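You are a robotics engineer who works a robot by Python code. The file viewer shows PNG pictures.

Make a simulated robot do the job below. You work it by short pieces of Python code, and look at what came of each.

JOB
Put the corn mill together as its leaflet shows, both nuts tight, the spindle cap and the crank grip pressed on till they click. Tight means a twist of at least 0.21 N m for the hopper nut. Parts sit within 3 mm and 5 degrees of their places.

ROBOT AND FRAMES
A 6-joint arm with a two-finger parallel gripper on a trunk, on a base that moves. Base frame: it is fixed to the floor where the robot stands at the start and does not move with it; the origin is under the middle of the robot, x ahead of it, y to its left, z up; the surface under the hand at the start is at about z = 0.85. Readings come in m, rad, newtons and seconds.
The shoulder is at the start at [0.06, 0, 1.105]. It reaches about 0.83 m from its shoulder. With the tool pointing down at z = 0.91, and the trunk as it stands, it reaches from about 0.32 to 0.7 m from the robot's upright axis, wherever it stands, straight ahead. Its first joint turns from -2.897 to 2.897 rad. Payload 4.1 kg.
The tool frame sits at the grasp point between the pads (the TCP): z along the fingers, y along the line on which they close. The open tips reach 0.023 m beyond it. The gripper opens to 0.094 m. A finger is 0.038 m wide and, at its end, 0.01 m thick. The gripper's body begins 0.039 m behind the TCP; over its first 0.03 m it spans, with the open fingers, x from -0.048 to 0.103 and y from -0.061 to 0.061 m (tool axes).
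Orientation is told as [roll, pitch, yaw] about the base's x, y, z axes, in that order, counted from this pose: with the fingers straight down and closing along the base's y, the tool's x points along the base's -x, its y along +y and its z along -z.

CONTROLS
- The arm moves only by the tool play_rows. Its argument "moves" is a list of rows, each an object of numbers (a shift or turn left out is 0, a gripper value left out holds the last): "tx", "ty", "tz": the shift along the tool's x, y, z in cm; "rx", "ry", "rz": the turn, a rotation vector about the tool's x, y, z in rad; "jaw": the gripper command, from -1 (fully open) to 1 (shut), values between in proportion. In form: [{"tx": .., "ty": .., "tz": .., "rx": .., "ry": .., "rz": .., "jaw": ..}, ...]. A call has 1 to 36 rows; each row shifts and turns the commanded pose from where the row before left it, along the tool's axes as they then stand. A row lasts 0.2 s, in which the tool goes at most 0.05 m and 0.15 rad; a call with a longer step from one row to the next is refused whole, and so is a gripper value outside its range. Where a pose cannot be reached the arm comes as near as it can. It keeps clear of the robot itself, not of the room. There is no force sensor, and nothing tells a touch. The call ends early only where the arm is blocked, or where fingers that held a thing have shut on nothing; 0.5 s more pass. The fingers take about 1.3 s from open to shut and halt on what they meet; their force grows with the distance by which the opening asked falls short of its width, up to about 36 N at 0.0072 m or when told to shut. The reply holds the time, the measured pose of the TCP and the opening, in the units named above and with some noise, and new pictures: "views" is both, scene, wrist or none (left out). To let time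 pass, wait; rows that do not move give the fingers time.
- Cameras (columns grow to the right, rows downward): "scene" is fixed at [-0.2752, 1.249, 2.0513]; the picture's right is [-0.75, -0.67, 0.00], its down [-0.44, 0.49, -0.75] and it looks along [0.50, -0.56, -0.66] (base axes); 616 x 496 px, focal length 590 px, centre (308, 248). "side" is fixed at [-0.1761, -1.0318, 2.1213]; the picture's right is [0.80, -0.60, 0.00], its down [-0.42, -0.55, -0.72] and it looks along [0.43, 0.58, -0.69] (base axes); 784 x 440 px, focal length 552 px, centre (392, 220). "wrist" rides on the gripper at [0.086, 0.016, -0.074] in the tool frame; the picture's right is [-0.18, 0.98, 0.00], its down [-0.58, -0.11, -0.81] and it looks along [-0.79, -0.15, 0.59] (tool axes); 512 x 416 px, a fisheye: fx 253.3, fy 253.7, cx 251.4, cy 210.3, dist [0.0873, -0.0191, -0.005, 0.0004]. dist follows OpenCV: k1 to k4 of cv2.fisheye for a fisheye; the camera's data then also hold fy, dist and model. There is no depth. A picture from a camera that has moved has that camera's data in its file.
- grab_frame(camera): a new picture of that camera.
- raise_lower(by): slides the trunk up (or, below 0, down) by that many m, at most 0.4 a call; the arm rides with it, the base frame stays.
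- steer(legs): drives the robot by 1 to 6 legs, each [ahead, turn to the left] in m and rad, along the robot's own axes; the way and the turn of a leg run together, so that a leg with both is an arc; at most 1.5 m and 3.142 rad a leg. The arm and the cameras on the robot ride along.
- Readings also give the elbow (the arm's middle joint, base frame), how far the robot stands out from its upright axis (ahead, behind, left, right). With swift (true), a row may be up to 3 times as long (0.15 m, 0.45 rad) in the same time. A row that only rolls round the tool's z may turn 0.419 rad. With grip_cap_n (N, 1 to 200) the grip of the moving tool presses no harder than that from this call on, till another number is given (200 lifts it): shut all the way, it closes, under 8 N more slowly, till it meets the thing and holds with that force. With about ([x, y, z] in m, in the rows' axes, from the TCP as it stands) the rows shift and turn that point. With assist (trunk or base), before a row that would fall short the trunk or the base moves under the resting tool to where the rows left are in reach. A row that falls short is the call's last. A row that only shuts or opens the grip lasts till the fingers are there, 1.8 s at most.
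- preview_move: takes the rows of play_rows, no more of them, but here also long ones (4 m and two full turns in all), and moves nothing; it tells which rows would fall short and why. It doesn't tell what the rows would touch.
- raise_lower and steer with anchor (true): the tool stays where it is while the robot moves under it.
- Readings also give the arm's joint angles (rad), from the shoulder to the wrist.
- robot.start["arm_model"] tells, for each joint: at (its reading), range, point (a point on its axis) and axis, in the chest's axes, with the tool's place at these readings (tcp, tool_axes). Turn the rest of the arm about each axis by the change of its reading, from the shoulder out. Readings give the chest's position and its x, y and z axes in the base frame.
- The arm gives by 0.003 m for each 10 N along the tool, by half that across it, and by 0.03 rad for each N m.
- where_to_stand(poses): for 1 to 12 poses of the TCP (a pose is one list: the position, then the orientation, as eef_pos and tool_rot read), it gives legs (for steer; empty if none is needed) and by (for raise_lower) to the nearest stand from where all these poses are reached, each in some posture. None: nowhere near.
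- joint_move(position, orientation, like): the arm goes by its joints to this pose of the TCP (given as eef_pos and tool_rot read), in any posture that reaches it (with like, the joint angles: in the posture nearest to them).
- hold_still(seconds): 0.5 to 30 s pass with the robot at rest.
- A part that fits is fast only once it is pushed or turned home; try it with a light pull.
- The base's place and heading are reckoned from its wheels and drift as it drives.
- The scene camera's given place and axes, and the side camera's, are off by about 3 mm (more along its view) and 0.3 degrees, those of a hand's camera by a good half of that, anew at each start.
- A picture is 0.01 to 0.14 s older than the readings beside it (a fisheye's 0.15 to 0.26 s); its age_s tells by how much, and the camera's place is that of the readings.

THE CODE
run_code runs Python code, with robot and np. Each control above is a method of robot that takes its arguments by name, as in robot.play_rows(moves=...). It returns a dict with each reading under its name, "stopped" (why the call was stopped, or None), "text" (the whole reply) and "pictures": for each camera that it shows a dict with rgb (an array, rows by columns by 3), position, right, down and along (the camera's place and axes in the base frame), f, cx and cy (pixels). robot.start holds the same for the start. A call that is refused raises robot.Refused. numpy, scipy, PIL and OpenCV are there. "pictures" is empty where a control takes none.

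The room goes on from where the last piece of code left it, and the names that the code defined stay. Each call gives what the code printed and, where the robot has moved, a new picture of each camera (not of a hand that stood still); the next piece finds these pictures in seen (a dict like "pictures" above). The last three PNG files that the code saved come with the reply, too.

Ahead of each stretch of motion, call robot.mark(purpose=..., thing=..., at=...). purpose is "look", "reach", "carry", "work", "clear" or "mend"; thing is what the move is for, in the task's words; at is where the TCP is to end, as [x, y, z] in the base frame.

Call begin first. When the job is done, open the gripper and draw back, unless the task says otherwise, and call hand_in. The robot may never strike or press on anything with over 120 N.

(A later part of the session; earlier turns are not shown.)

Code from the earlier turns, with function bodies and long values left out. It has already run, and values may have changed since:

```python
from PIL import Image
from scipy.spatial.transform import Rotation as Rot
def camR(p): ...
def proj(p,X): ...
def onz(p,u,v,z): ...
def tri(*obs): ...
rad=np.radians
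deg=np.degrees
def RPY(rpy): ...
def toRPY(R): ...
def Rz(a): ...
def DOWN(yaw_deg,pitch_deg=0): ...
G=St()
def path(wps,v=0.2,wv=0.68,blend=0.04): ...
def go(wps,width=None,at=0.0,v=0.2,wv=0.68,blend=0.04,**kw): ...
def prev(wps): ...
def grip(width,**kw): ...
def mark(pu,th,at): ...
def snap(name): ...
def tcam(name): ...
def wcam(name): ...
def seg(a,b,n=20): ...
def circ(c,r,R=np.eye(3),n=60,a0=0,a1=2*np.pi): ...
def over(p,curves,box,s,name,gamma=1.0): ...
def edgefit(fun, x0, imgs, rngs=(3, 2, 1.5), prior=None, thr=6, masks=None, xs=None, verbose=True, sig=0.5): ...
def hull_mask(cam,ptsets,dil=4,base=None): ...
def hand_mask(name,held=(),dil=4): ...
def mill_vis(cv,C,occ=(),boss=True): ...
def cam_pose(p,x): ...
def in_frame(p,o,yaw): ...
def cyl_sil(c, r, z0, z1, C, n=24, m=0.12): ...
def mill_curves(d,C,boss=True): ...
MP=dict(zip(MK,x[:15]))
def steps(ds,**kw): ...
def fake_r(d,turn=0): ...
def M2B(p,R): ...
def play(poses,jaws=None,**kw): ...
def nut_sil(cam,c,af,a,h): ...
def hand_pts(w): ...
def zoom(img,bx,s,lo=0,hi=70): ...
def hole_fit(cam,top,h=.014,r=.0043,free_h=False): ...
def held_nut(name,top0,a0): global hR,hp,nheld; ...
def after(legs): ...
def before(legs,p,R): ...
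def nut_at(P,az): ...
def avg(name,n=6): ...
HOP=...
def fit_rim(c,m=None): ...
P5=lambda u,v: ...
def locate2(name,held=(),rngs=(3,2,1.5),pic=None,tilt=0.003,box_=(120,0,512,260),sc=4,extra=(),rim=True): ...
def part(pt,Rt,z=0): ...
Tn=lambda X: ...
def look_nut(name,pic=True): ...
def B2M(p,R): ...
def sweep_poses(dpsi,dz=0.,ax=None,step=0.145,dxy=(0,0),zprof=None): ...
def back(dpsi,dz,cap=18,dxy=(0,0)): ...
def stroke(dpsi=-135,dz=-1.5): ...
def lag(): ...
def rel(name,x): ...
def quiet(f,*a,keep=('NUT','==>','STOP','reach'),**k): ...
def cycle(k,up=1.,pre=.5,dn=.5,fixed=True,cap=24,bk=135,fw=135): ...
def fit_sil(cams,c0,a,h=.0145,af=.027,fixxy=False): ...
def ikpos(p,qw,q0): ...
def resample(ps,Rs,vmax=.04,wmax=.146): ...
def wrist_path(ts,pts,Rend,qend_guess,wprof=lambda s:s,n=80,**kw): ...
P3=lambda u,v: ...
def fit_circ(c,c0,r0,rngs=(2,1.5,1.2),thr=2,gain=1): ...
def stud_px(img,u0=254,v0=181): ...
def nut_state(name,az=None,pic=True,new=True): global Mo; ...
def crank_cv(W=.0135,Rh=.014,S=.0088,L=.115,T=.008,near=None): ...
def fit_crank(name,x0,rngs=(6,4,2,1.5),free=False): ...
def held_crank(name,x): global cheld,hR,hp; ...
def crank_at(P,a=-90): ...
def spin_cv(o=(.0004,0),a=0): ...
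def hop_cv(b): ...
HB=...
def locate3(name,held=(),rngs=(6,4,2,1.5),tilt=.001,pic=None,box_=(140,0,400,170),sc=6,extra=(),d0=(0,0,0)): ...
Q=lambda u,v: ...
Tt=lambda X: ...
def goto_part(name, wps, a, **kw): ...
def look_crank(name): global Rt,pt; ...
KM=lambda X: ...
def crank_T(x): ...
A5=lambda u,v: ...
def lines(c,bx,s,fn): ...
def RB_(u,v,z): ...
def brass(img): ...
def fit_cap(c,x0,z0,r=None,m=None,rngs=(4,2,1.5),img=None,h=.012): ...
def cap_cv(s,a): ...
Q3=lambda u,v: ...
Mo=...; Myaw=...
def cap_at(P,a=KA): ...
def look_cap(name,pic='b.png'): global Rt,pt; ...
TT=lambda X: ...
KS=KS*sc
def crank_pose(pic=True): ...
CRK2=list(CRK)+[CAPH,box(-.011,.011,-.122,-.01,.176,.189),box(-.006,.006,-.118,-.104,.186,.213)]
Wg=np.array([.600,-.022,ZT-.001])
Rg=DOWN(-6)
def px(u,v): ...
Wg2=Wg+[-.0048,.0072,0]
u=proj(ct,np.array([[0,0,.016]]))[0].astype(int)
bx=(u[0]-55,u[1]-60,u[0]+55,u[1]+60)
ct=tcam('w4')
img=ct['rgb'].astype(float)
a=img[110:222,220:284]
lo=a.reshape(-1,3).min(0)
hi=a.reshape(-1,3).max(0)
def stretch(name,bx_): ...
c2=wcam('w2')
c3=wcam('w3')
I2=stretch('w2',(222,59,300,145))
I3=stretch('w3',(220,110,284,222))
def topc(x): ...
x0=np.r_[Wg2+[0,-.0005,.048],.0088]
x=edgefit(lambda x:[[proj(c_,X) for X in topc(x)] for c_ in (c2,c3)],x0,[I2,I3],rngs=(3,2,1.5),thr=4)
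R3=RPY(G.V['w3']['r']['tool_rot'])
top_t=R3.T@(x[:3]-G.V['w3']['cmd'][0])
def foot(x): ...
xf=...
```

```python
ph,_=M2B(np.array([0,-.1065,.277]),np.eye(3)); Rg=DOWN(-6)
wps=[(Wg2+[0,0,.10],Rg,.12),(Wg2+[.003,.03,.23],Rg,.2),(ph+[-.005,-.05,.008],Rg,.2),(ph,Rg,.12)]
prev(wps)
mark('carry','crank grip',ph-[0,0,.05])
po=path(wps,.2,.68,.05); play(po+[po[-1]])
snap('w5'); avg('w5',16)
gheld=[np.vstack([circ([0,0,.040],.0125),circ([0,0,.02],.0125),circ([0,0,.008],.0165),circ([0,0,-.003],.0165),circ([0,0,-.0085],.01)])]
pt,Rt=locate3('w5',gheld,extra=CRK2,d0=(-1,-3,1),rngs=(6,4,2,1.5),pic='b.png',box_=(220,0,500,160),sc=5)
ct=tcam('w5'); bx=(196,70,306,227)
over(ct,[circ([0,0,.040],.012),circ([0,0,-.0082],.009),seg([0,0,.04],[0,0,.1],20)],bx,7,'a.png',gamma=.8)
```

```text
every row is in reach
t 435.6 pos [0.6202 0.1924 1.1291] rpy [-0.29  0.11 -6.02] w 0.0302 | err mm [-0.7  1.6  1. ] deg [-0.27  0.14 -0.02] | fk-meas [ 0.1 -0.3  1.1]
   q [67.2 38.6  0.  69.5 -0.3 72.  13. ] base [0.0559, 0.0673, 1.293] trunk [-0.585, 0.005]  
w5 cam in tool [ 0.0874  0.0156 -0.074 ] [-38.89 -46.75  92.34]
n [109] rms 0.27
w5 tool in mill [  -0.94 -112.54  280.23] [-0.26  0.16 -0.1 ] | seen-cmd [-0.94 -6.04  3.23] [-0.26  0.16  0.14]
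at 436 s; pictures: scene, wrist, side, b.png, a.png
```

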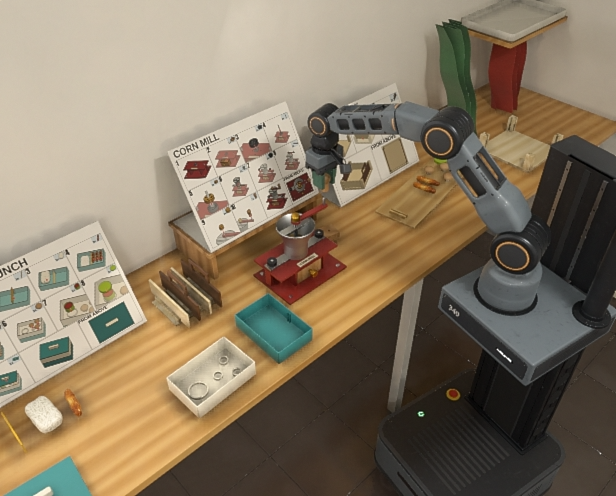

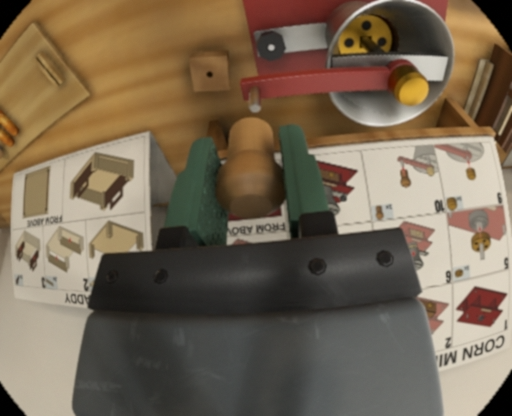

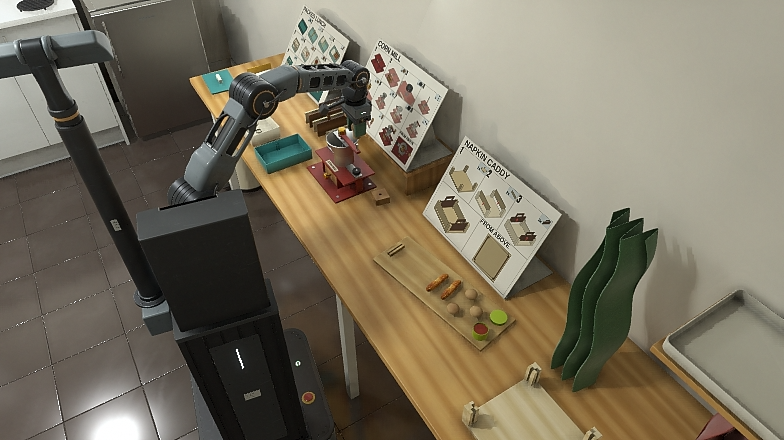

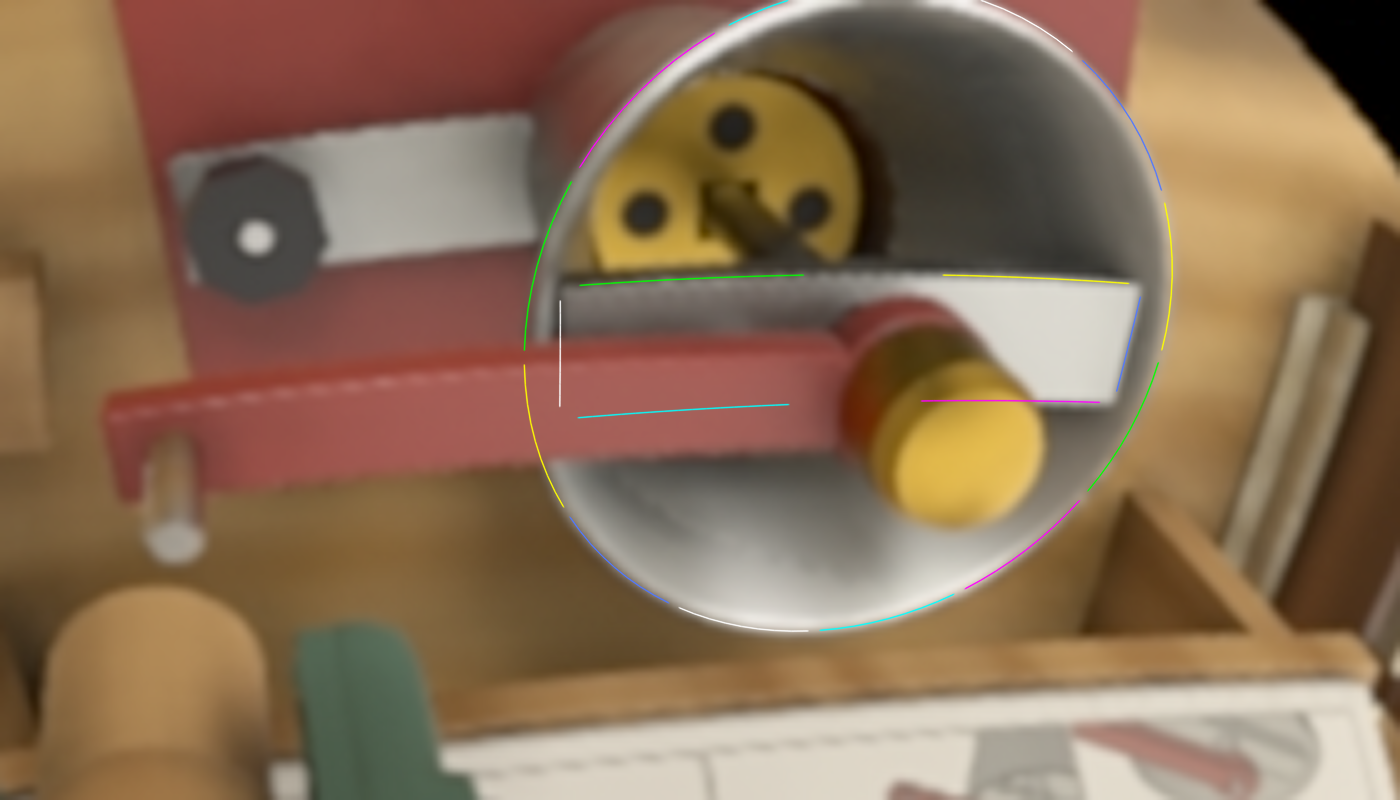

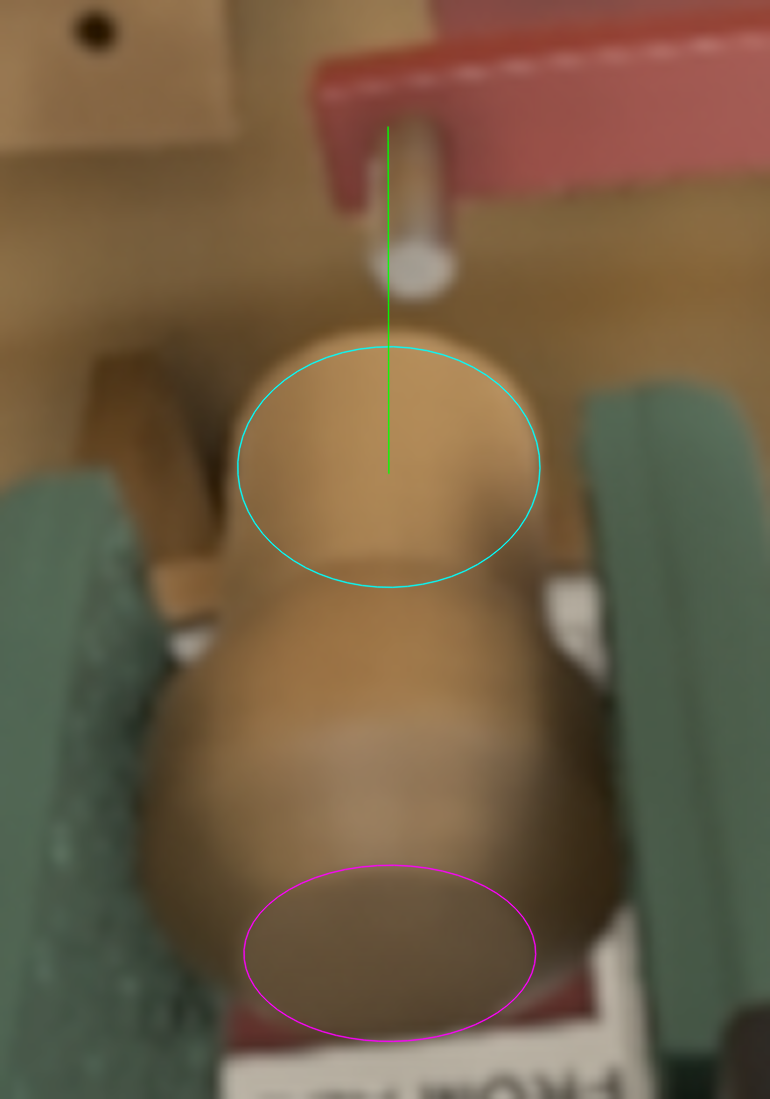

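```python
ct=tcam('w5'); aC=np.arctan2(.016,.086)
def gfoot(y,z,R,x=0.0001): return [circ([x,y,z],R,a0=aC-1.35,a1=aC+1.35,n=34)]+[seg([x+R*np.cos(aC+k*1.43),y+R*np.sin(aC+k*1.43),z-.002],[x+R*np.cos(aC+k*1.43),y+R*np.sin(aC+k*1.43),z-.018],8) for k in (1,-1)]
xf=edgefit(lambda x:[[proj(ct,X) for X in gfoot(*x)]],[0,.0425,.0125],[ct['rgb']],rngs=(3,2,1.5),thr=3); print('foot',xf*1e3,G.sd*1e3)
def gtop(x): return [circ([x[0],x[1],x[2]],x[3],a0=aC-1.2,a1=aC+1.2,n=24),circ([x[0],x[1],x[2]],x[3],a0=aC+np.pi-.7,a1=aC+np.pi+.7,n=16)]
for nm in ('w3','w4','w5'):
    c_=tcam(nm); xt=edgefit(lambda x:[[proj(c_,X) for X in gtop([x[0],x[1],-.0082,x[2]])]],[0,0,.009],[stretch(nm,(225,165,280,215))],rngs=(3,2,1.5),thr=3,verbose=False); print(nm,'top',xt*1e3)
# bundle of w1 and w5: hopper rim/bar, deck edges, crank, pin
def deck_cv(name,held):
    c0=G.V[name]['mcam']; mh=hand_mask(name,held)&hull_mask(c0,CRK2,4); C=c0['position']; m1=mh&hull_mask(c0,HOP,4)
    cv=mill_curves(MP,C,False)[:11]; vs=mill_vis(cv,C,()); out=[]
    for X in [X[v] for X,v in zip(cv,vs) if v.sum()>2]:
        uv=proj(c0,X); ok=(uv[:,0]>4)&(uv[:,1]>4)&(uv[:,0]<508)&(uv[:,1]<412); ok&=m1[np.clip(uv[:,1].astype(int),0,415),np.clip(uv[:,0].astype(int),0,511)]
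        for run in np.split(np.arange(len(X)),np.where(np.diff(ok))[0]+1):
            if ok[run[0]] and len(run)>2: out.append(X[run])
    for X in hop_cv(HB):
        uv=proj(c0,X); ok=mh[np.clip(uv[:,1].astype(int),0,415),np.clip(uv[:,0].astype(int),0,511)]&(uv[:,1]>4)
        for run in np.split(np.arange(len(X)),np.where(np.diff(ok))[0]+1):
            if ok[run[0]] and len(run)>2: out.append(X[run])
    return out
def locate4(name,held=(),tilt=.002,rngs=(3,2,1.5)):
    cv=deck_cv(name,held); V=G.V[name]; c1=V['mcam']; c0=in_frame(wcam(name),Mo,Myaw); c0['position']=c1['position']; sg=np.array([.01,.01,.005,tilt,tilt,.02])
    x0=np.r_[0,0,0,Rot.from_matrix(camR(c1)@camR(c0).T).as_rotvec()]
    x=edgefit(lambda x:[[proj(cam_pose(c0,x),X) for X in cv]],x0,[c0['rgb']],rngs=rngs,prior=lambda x:x/sg*0.3,thr=3)
    c_=cam_pose(c0,x); Rt=camR(c_)@G.HER.T; pt=c_['position']-Rt@G.HEp; V['mill']=(pt,Rt); V['mcam']=c_; pc,Rc=B2M(*V['cmd']); G.d=(pt-pc)*1e3
    print(name,'tool in mill',(pt*1e3).round(2),deg(toRPY(Rt)).round(2),'| seen-cmd',((pt-pc)*1e3).round(2),deg(Rot.from_matrix(Rt@Rc.T).as_rotvec()).round(2)); return pt,Rt
locate3('w1',(),extra=CRK2,d0=(-1,-3,1)); locate4('w1'); pt,Rt=locate4('w5',gheld)
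c1=G.V['w1']['mcam']; c5=G.V['w5']['mcam']
print('tri top',tri((c1,130+230/14,90+680/14),(c5,196+414/7,70+269/7)))
for z in (.206,.208,.210,.212): print(z,onz(c5,196+414/7,70+269/7,z))
over(c5,deck_cv('w5',gheld),(220,0,500,160),5,'b.png',gamma=.8); over(c1,deck_cv('w1',()),(120,0,400,160),5,'a.png',gamma=.8)
```

```text
n [48] rms 0.15
foot [-0.2059 41.6522 12.2073] [0.0174 0.0542 0.021 ]
w3 top [ 0.1709 -1.1859  8.929 ]
w4 top [-0.2657 -0.311   9.0076]
w5 top [-0.1802 -0.2717  8.9806]
n [107] rms 0.26
w1 tool in mill [ -1.32 -33.53 275.92] [-0.11 -0.2  -3.4 ] | seen-cmd [-1.32 -3.53  0.92] [-0.11 -0.2  -2.18]
n [155] rms 0.29
w1 tool in mill [ -0.6  -34.15 275.7 ] [ 0.19  0.04 -3.14] | seen-cmd [-0.6  -4.15  0.7 ] [ 0.2   0.04 -1.92]
n [120] rms 0.3
w5 tool in mill [  -0.65 -112.94  279.15] [ 0.06  0.15 -0.05] | seen-cmd [-0.65 -6.44  2.15] [0.06 0.15 0.19]
tri top (array([-0.001 , -0.1105,  0.2092]), array([0.0001, 0.0001]))
0.206 [ 0.0008 -0.1108  0.206 ]
0.208 [-0.0004 -0.1106  0.208 ]
0.21 [-0.0016 -0.1104  0.21  ]
0.212 [-0.0027 -0.1102  0.212 ]
at 436 s; pictures: b.png, a.png
```

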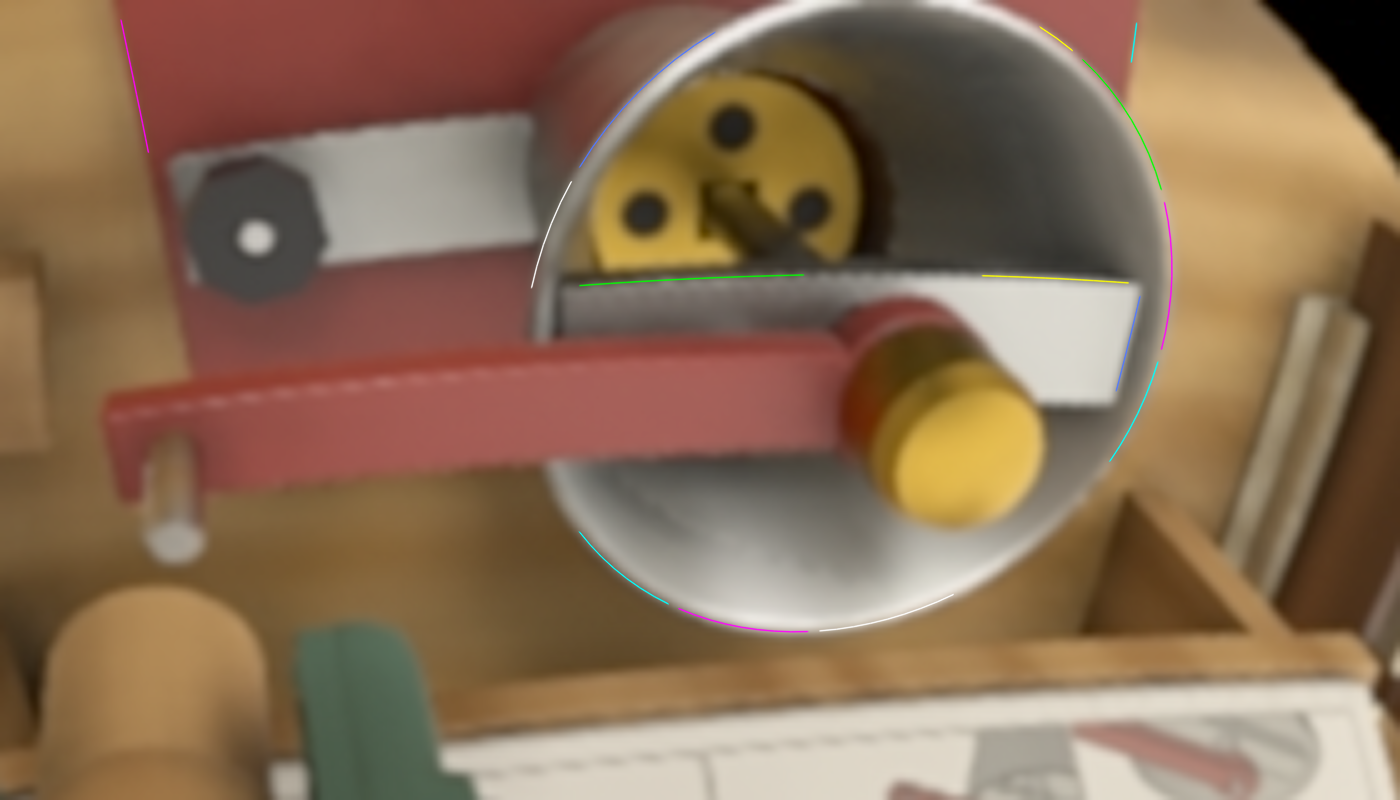

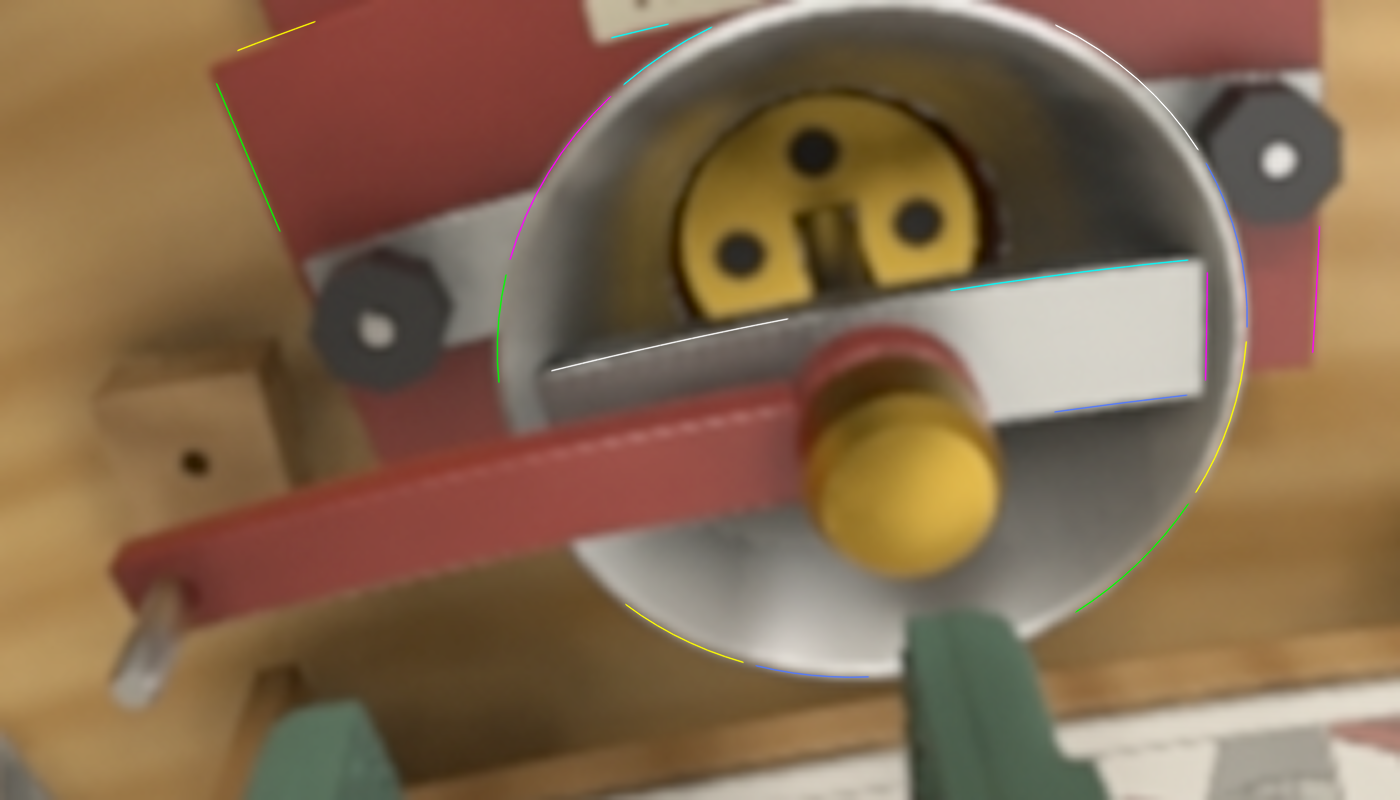

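```python
hp=np.array([0,-.00022,.0417]); hR=RPY(G.V['w4']['r']['tool_rot']).T@Rz(rad(-6))
part(pt,Rt)
PIN=np.array([-.001,-.1105,.2092])
def cr_cv(x):
    # crank: hub centre (x0,y0,top z), azimuth, sag; edges near the pin
    R=Rz(rad(-90)+x[1])@Rot.from_rotvec([0,x[2],0]).as_matrix(); o=np.array([.0005,-.0004,x[0]]); W=x[3]; L=x[4]
    return [o+X@R.T for X in (seg([.06,W/2,0],[.092,W/2,0],16),seg([.02,W/2,0],[.05,W/2,0],14),seg([.02,-W/2,-.0086],[.05,-W/2,-.0086],14),seg([.106,-W/2,-.0086],[L-.002,-W/2,-.0086],8),seg([L,-W*.4,0],[L,W*.35,0],8))]
XC=edgefit(lambda x:[[proj(c_,X) for X in cr_cv(x)] for c_ in (c1,c5)],[.187,-.015,0,.015,.118],[c1['rgb'],c5['rgb']],rngs=(3,2,1.5),thr=3,prior=lambda x:np.array([(x[0]-.187)/.0005*.3]))
print(XC*[1e3,57.3,57.3,1e3,1e3],G.sd*[1e3,57.3,57.3,1e3,1e3],'pin x',.5+110*XC[1])
goto_part('w5',[(-1.0,-110.5,228,.04),(-1.0,-110.5,212.5,.03),(-1.0,-110.5,212.4,.0005)],0,blend=.02)
snap('w6'); avg('w6',10)
locate3('w6',gheld,extra=CRK2,d0=G.d); pt,Rt=locate4('w6',gheld); part(pt,Rt); c6=G.V['w6']['mcam']
over(c6,cr_cv(XC)+[Tn(circ([0,0,0],.0122)),circ(PIN,.0038),circ([*PIN[:2],.1865],.004)],(215,85,325,175),10,'a.png',gamma=.8)
```

```text
part [  -0.76 -113.12  237.45] axis tilt deg [ 0.04 -0.23] yaw -0.03
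n [58, 60] rms 0.24
[187.5642  -0.4832   1.9011  14.767  119.3631] [0.0951 0.059  0.1212 0.0511 0.0886] pin x -0.42763035212798295
t 437.0 pos [0.6205 0.1948 1.1032] rpy [-0.17  0.11 -6.02] w 0.0302 | err mm [-0.4  1.2  0.1] deg [ 0.08  0.14 -0.05] | fk-meas [-0.1  0.4  1.4]
   q [66.9 40.   0.  71.6 -0.2 68.5 13.2] base [0.0559, 0.0673, 1.293] trunk [-0.585, 0.005]  
w6 cam in tool [ 0.0869  0.0165 -0.0744] [-38.85 -46.9   92.27]
n [112] rms 0.23
w6 tool in mill [  -1.15 -108.06  255.41] [-0.19  0.16 -0.02] | seen-cmd [-0.88 -4.35  3.46] [0.04 0.2  0.19]
n [138] rms 0.29
w6 tool in mill [  -1.   -108.32  254.5 ] [0.11 0.12 0.01] | seen-cmd [-0.73 -4.61  2.54] [0.34 0.15 0.21]
part [  -1.08 -108.46  212.8 ] axis tilt deg [ 0.   -0.28] yaw 0.02
at 437 s; pictures: scene, wrist, side, a.png
```

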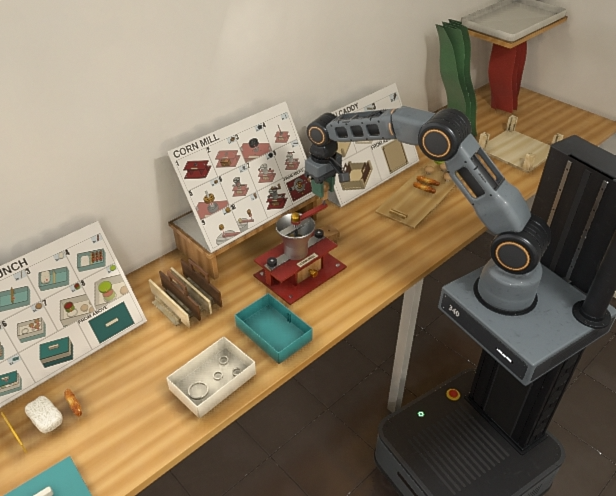

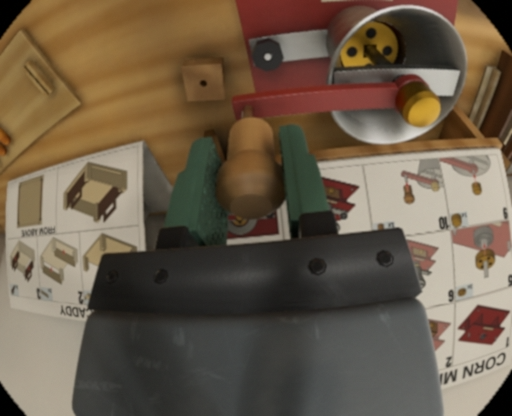

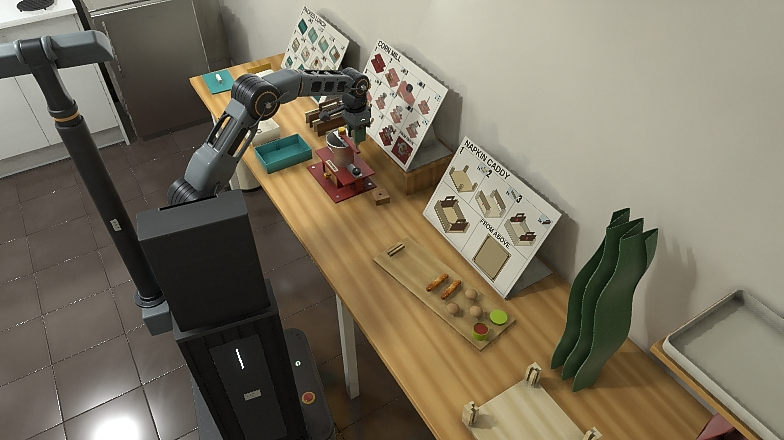

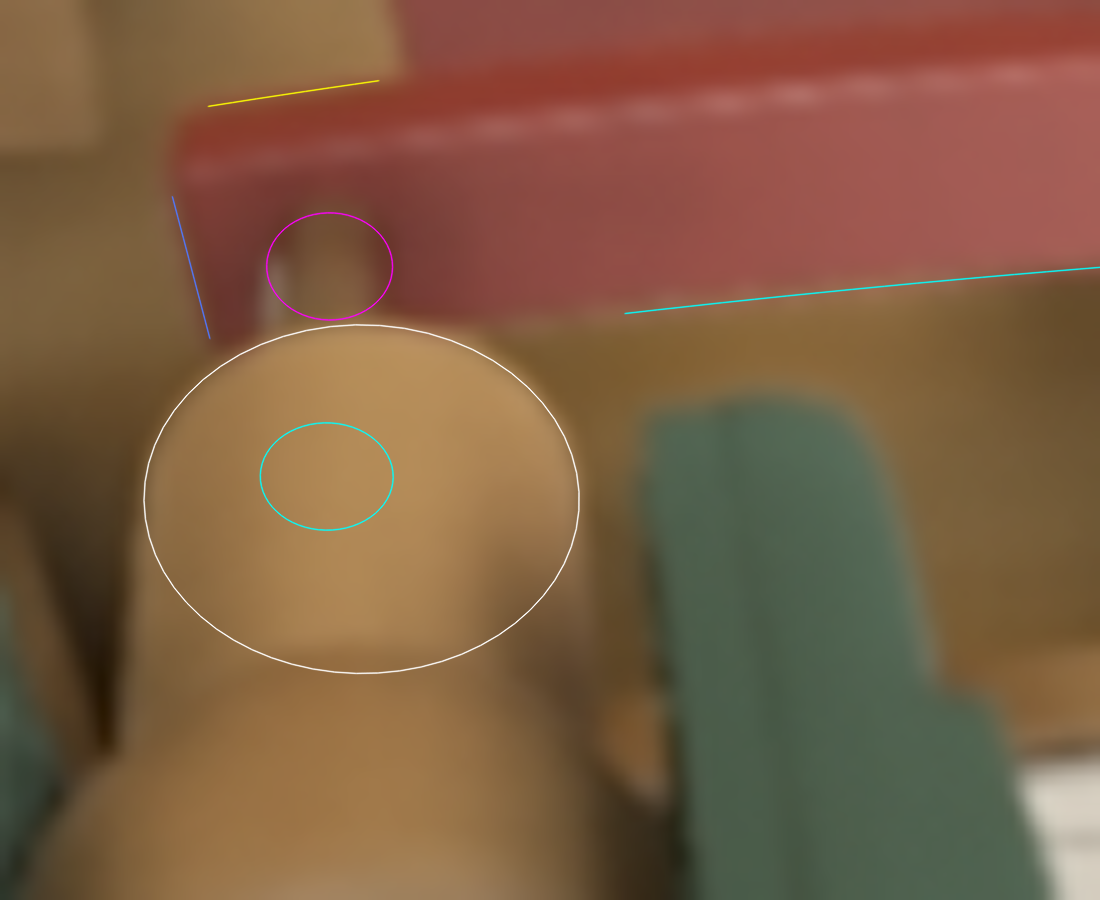

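```python
def look_grip(name,pic='a.png'):
    global pt,Rt,XC2
    snap(name); avg(name,8)
    locate3(name,gheld,extra=CRK2,d0=G.d); pt,Rt=locate4(name,gheld); part(pt,Rt); c=G.V[name]['mcam']
    ct=tcam(name); xf=edgefit(lambda x:[[proj(ct,X) for X in gfoot(x[0],x[1],.0122)]],[0,.0417],[ct['rgb']],rngs=(4,2,1.5),thr=3,verbose=False)
    xt=edgefit(lambda x:[[proj(ct,X) for X in gtop([-.0002,x[0],x[1],.009])]],[0,-.0082],[stretch(name,(225,165,280,215))],rngs=(4,2,1.5),thr=3,verbose=False); print('in hand: foot y,z',xf*1e3,'top y,z',xt*1e3)
    over(c,cr_cv(XC)+[Tn(circ([0,0,0],.0122)),circ([*PIN[:2],.1845],.004)],(205,65,475,195),5,pic,gamma=.8)
steps([[.2,-1.3,-.4],[.25,-2,-1.2],[.25,-2,-2.5],[.25,-2,-4.5],[.25,-2,-6.5],[.25,-2,-6.5],[.25,-2,-6.5]])
look_grip('w7')
```

```text
t 438.4 pos [0.6191 0.1928 1.0976] rpy [-0.17  0.11 -6.02] w 0.0302 | err mm [-1.9  1.2  1. ] deg [ 0.08  0.14 -0.05] | fk-meas [0.3 0.5 0.3]
   q [67.1 40.2  0.  72.4 -0.2 67.6 13.1] base [0.0559, 0.0673, 1.293] trunk [-0.585, 0.005]  
w7 cam in tool [ 0.0862  0.018  -0.0747] [-38.78 -46.86  92.25]
n [115] rms 0.24
w7 tool in mill [  -1.39 -110.06  248.06] [-0.21  0.16 -0.02] | seen-cmd [-1.38 -4.35  2.6 ] [0.02 0.2  0.18]
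n [135] rms 0.3
w7 tool in mill [  -1.17 -110.21  246.85] [0.13 0.03 0.03] | seen-cmd [-1.16 -4.5   1.4 ] [0.36 0.07 0.24]
part [  -1.19 -110.33  205.15] axis tilt deg [-0.08 -0.3 ] yaw 0.05
in hand: foot y,z [-0.1744 41.6979] top y,z [-0.2807 -8.2984]
at 438 s; pictures: scene, wrist, side, a.png
```

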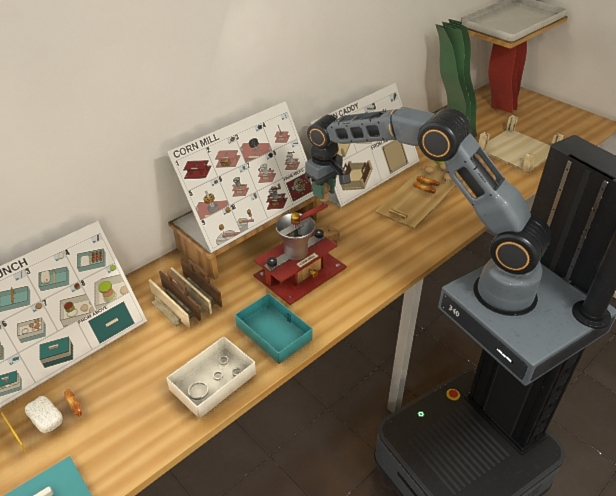

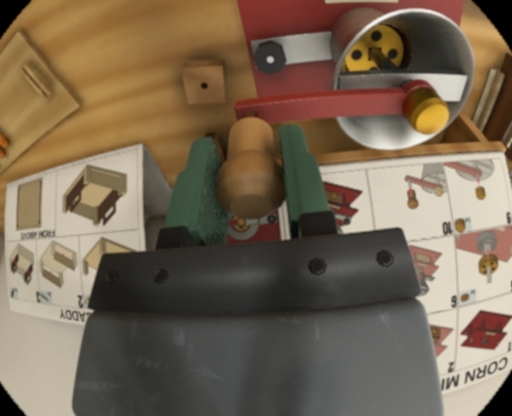

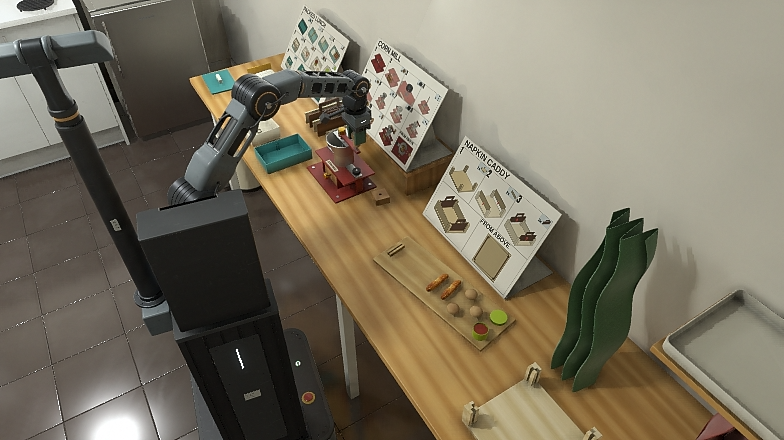

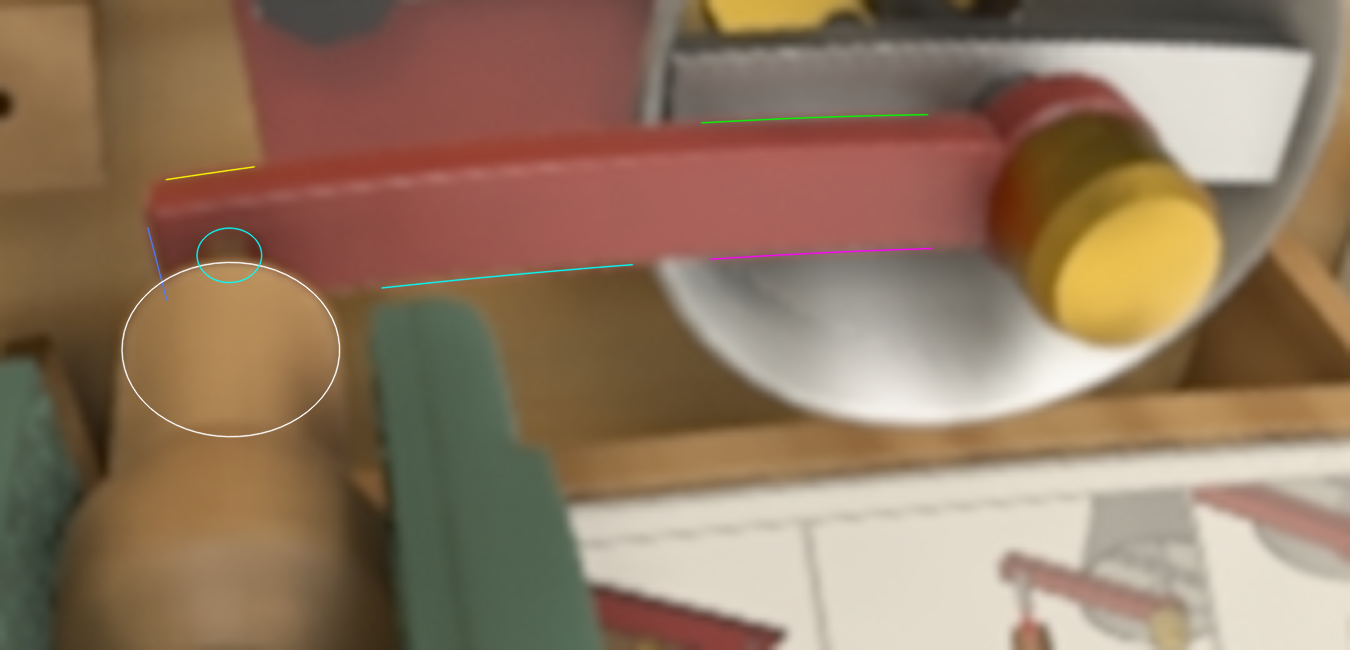

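```python
def crank_fit(name):
    c=G.V[name]['mcam']; m=hand_mask(name,gheld,2)
    x=edgefit(lambda x:[[proj(c,X) for X in cr_cv([x[0],XC[1],x[1],XC[3],XC[4]])[:4]]],[XC[0],XC[2]],[c['rgb']],rngs=(5,3,2,1.5),thr=3,masks=[m],verbose=False)
    a=np.arctan2(c['position'][1],c['position'][0])
    k=edgefit(lambda k:[[proj(c,X+k) for X in cap_cv(KS,a)[:4]]],[.0005,-.0005,.1875],[c['rgb']],rngs=(4,3,2,1.5),thr=3,prior=lambda k:np.array([(k[2]-.1875)/.0003*.3]),verbose=False)
    print('crank hub top %.2f sag %.2f deg, top at pin %.2f'%(x[0]*1e3,deg(x[1]),(x[0]-.11*x[1])*1e3),'cap',(k*1e3).round(2))
for nm in ('w5','w6','w7'): crank_fit(nm)
steps([[.1,0,-3],[.2,.05,-6.5],[.3,.1,-10],[.3,.1,-13],[.3,.1,-13],[.3,.1,-13]])
look_grip('w8'); crank_fit('w8')
```

```text
crank hub top 188.03 sag 2.34 deg, top at pin 183.53 cap [  0.99  -0.91 187.21]
crank hub top 187.78 sag 1.90 deg, top at pin 184.13 cap [  0.93  -0.91 187.21]
crank hub top 187.53 sag 1.97 deg, top at pin 183.76 cap [  0.83  -0.96 187.14]
t 439.7 pos [0.6209 0.192  1.0846] rpy [-0.17  0.11 -6.02] w 0.0302 | err mm [-0.4  0.4  1. ] deg [ 0.08  0.14 -0.05] | fk-meas [-0.4  0.4  1.1]
   q [67.2 41.1  0.  73.1 -0.2 65.9 13. ] base [0.0559, 0.0673, 1.293] trunk [-0.585, 0.005]  
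w8 cam in tool [ 0.0874  0.0175 -0.0737] [-38.79 -46.78  92.26]
n [114] rms 0.24
w8 tool in mill [  -0.85 -110.45  234.6 ] [-0.21  0.16 -0.01] | seen-cmd [-1.14 -4.84  2.15] [0.02 0.19 0.19]
n [146] rms 0.31
w8 tool in mill [  -0.69 -110.58  234.35] [-0.09  0.31 -0.03] | seen-cmd [-0.98 -4.97  1.9 ] [0.14 0.35 0.18]
part [  -0.92 -110.87  192.65] axis tilt deg [ 0.2  -0.08] yaw -0.01
in hand: foot y,z [-0.1718 41.7502] top y,z [-0.1735 -8.3315]
crank hub top 187.55 sag 1.56 deg, top at pin 184.56 cap [  0.73  -1.29 187.91]
at 440 s; pictures: scene, wrist, side, a.png
```

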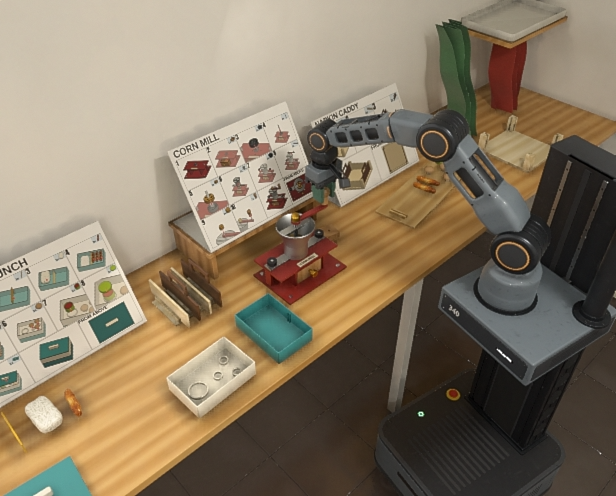

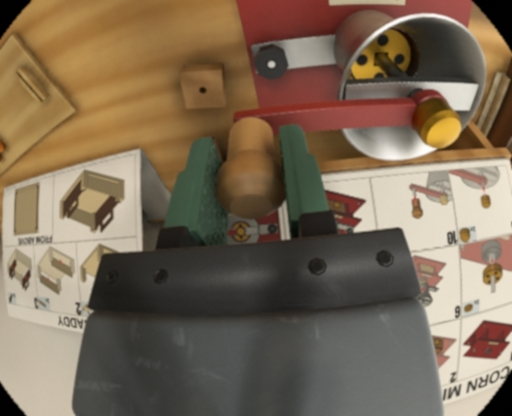

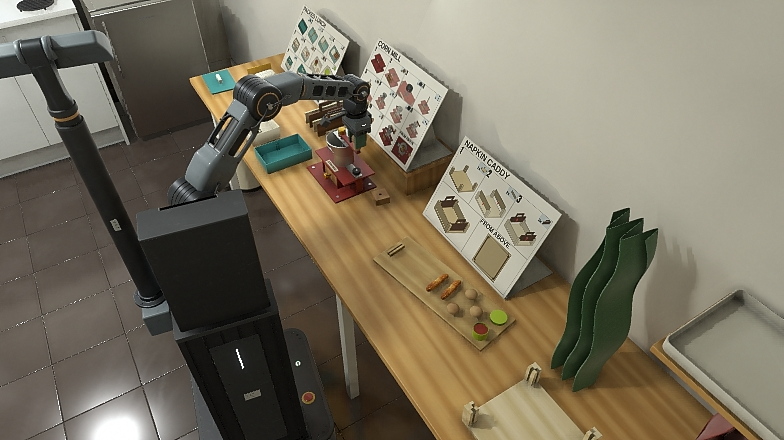

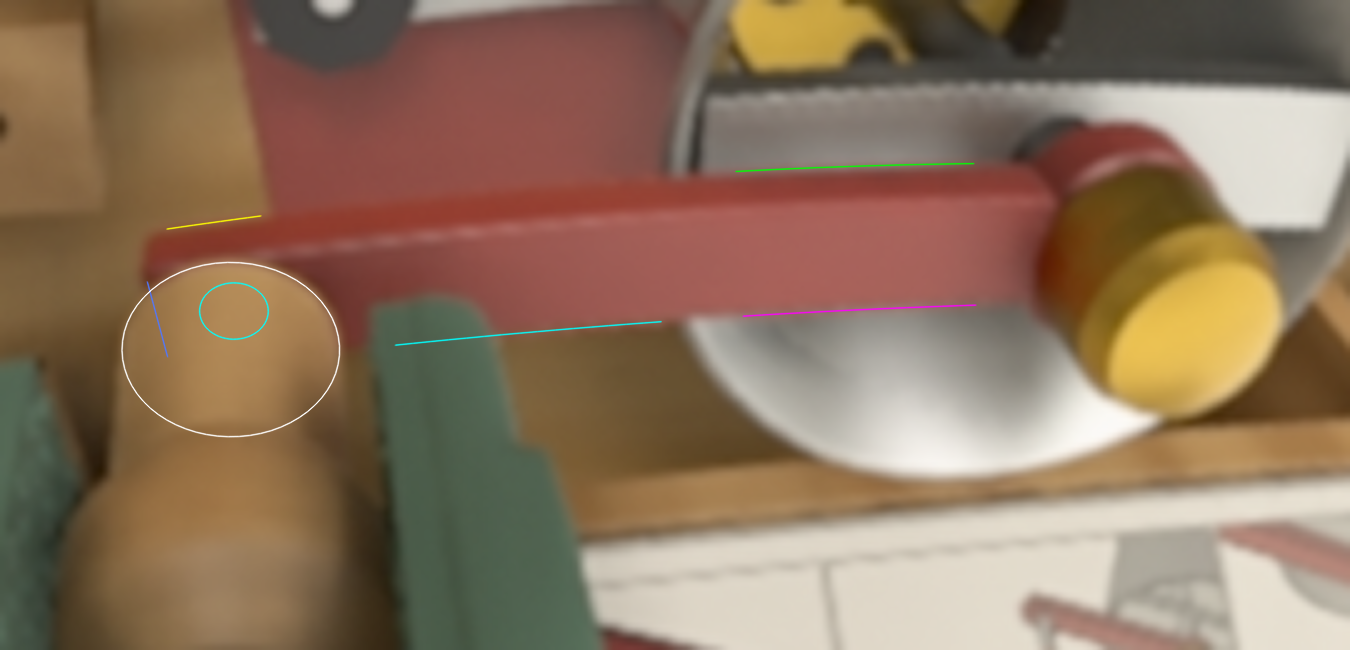

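```python
mark('work','crank grip',G.p+[0,0,-.009])
steps([[0,.05,-2.5],[0,.1,-5],[0,.15,-7],[0,.2,-8.5],[0,.2,-8.5],[0,.2,-8.5]])
look_grip('w9'); crank_fit('w9')
```

```text
t 441.0 pos [0.6204 0.1916 1.0763] rpy [-0.11  0.11 -6.02] w 0.0302 | err mm [-0.9 -0.2  1.2] deg [ 0.13  0.14 -0.05] | fk-meas [0.  0.9 0.5]
   q [67.2 41.7  0.  73.6 -0.1 64.8 12.9] base [0.0559, 0.0673, 1.293] trunk [-0.585, 0.005]  
w9 cam in tool [ 0.0864  0.0176 -0.0732] [-38.91 -46.77  92.21]
n [115] rms 0.2
w9 tool in mill [  -0.51 -110.58  226.97] [-0.15  0.16 -0.04] | seen-cmd [-0.79 -5.17  3.02] [0.09 0.19 0.16]
n [162] rms 0.3
w9 tool in mill [   0.29 -110.75  225.31] [0.4  0.32 0.12] | seen-cmd [ 0.01 -5.34  1.36] [0.63 0.36 0.32]
part [   0.06 -110.68  183.61] axis tilt deg [ 0.21 -0.57] yaw 0.14
in hand: foot y,z [-0.1642 41.7312] top y,z [-0.1801 -8.3232]
crank hub top 187.31 sag 3.37 deg, top at pin 180.84 cap [  0.48  -1.15 187.72]
at 441 s; pictures: scene, wrist, side, a.png
```

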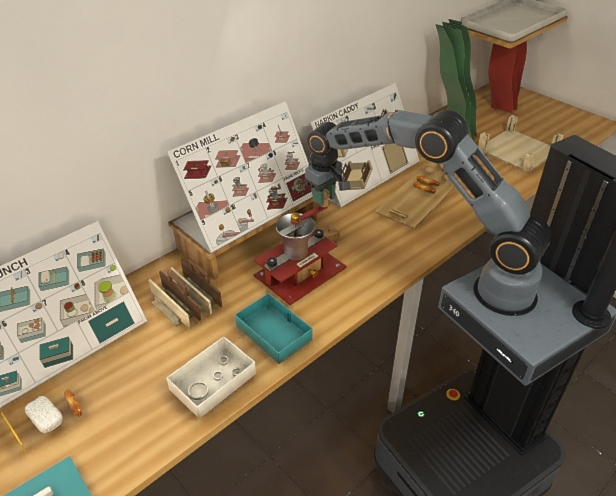

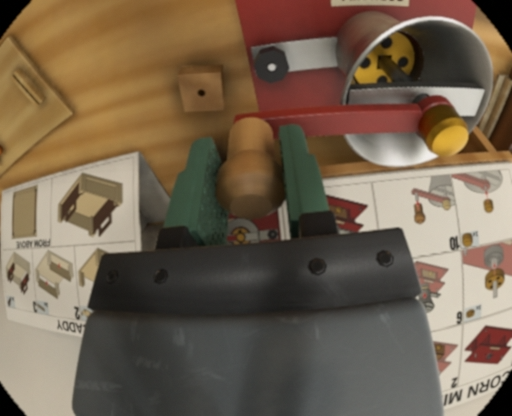

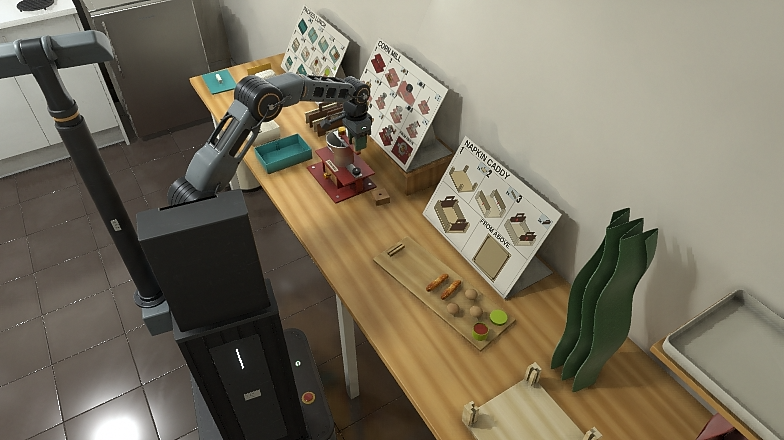

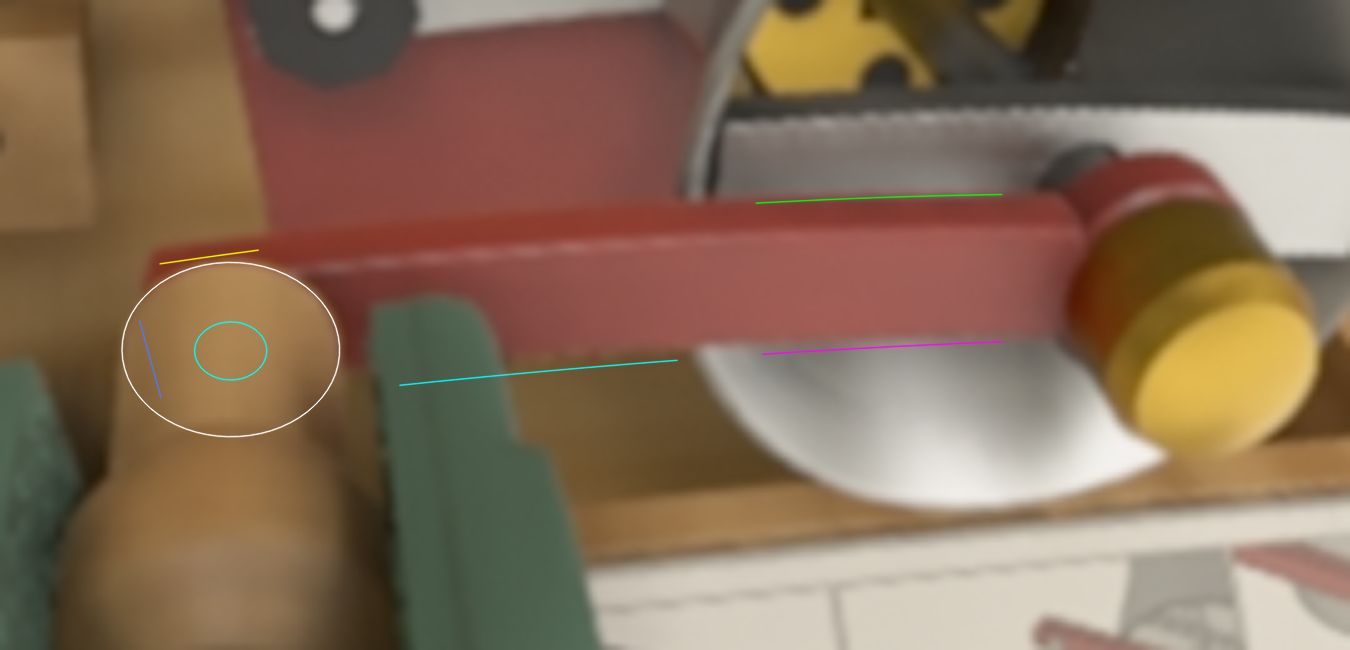

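```python
def rot_about(p,R,c_mill,ang,d=(0,0,0)):
    # c_mill: seen mill point; the command is offset by the free-air seen-cmd
    c=Mo+Rz(Myaw)@(np.array(c_mill)-np.array([-1,-4.8,2.2])*1e-3); Q=Rot.from_rotvec(Rz(Myaw)@np.array([rad(ang),0,0])).as_matrix()
    return c+Q@(p-c)+Rz(Myaw)@np.array(d)*1e-3,Q@R
po=[]
for f in (.33,.66,1,1,1):
    p_,R_=rot_about(G.p,G.R,[0,-.1107,.196],3.2*f); po.append(rot_about(p_,R_,[0,-.003,.18],0.8*f,(0,0,-1.8*f)))
print((po[-1][0]-G.p)*1e3,deg(toRPY(po[-1][1])))
play(po)
look_grip('w10'); crank_fit('w10')
```

```text
[-0.2328 -2.3057 -3.3446] [ 3.7684 -0.022  -5.9718]
t 442.3 pos [0.6198 0.1907 1.0739] rpy [ 3.44 -0.23 -5.84] w 0.0302 | err mm [-1.3  1.2  2.2] deg [-0.35 -0.17  0.13] | fk-meas [ 0.7 -0.4  0.6]
   q [68.5 41.1  0.  75.2  3.7 62.7  9.9] base [0.0559, 0.0673, 1.293] trunk [-0.585, 0.005]  
w10 cam in tool [ 0.087   0.0176 -0.0734] [-38.84 -46.92  92.32]
n [109] rms 0.23
w10 tool in mill [  -0.72 -112.33  223.31] [ 3.39 -0.19  0.06] | seen-cmd [-1.01 -4.6   2.7 ] [-0.37 -0.17  0.26]
n [139] rms 0.28
w10 tool in mill [  -0.64 -112.44  223.12] [ 3.49 -0.1   0.04] | seen-cmd [-0.93 -4.71  2.51] [-0.27 -0.07  0.25]
part [  -0.57 -110.12  181.49] axis tilt deg [-0.21 -3.66] yaw 0.05
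in hand: foot y,z [-0.1515 41.5665] top y,z [-0.331  -8.3496]
crank hub top 187.49 sag 3.56 deg, top at pin 180.64 cap [  1.06  -1.17 186.97]
at 442 s; pictures: scene, wrist, side, a.png
```

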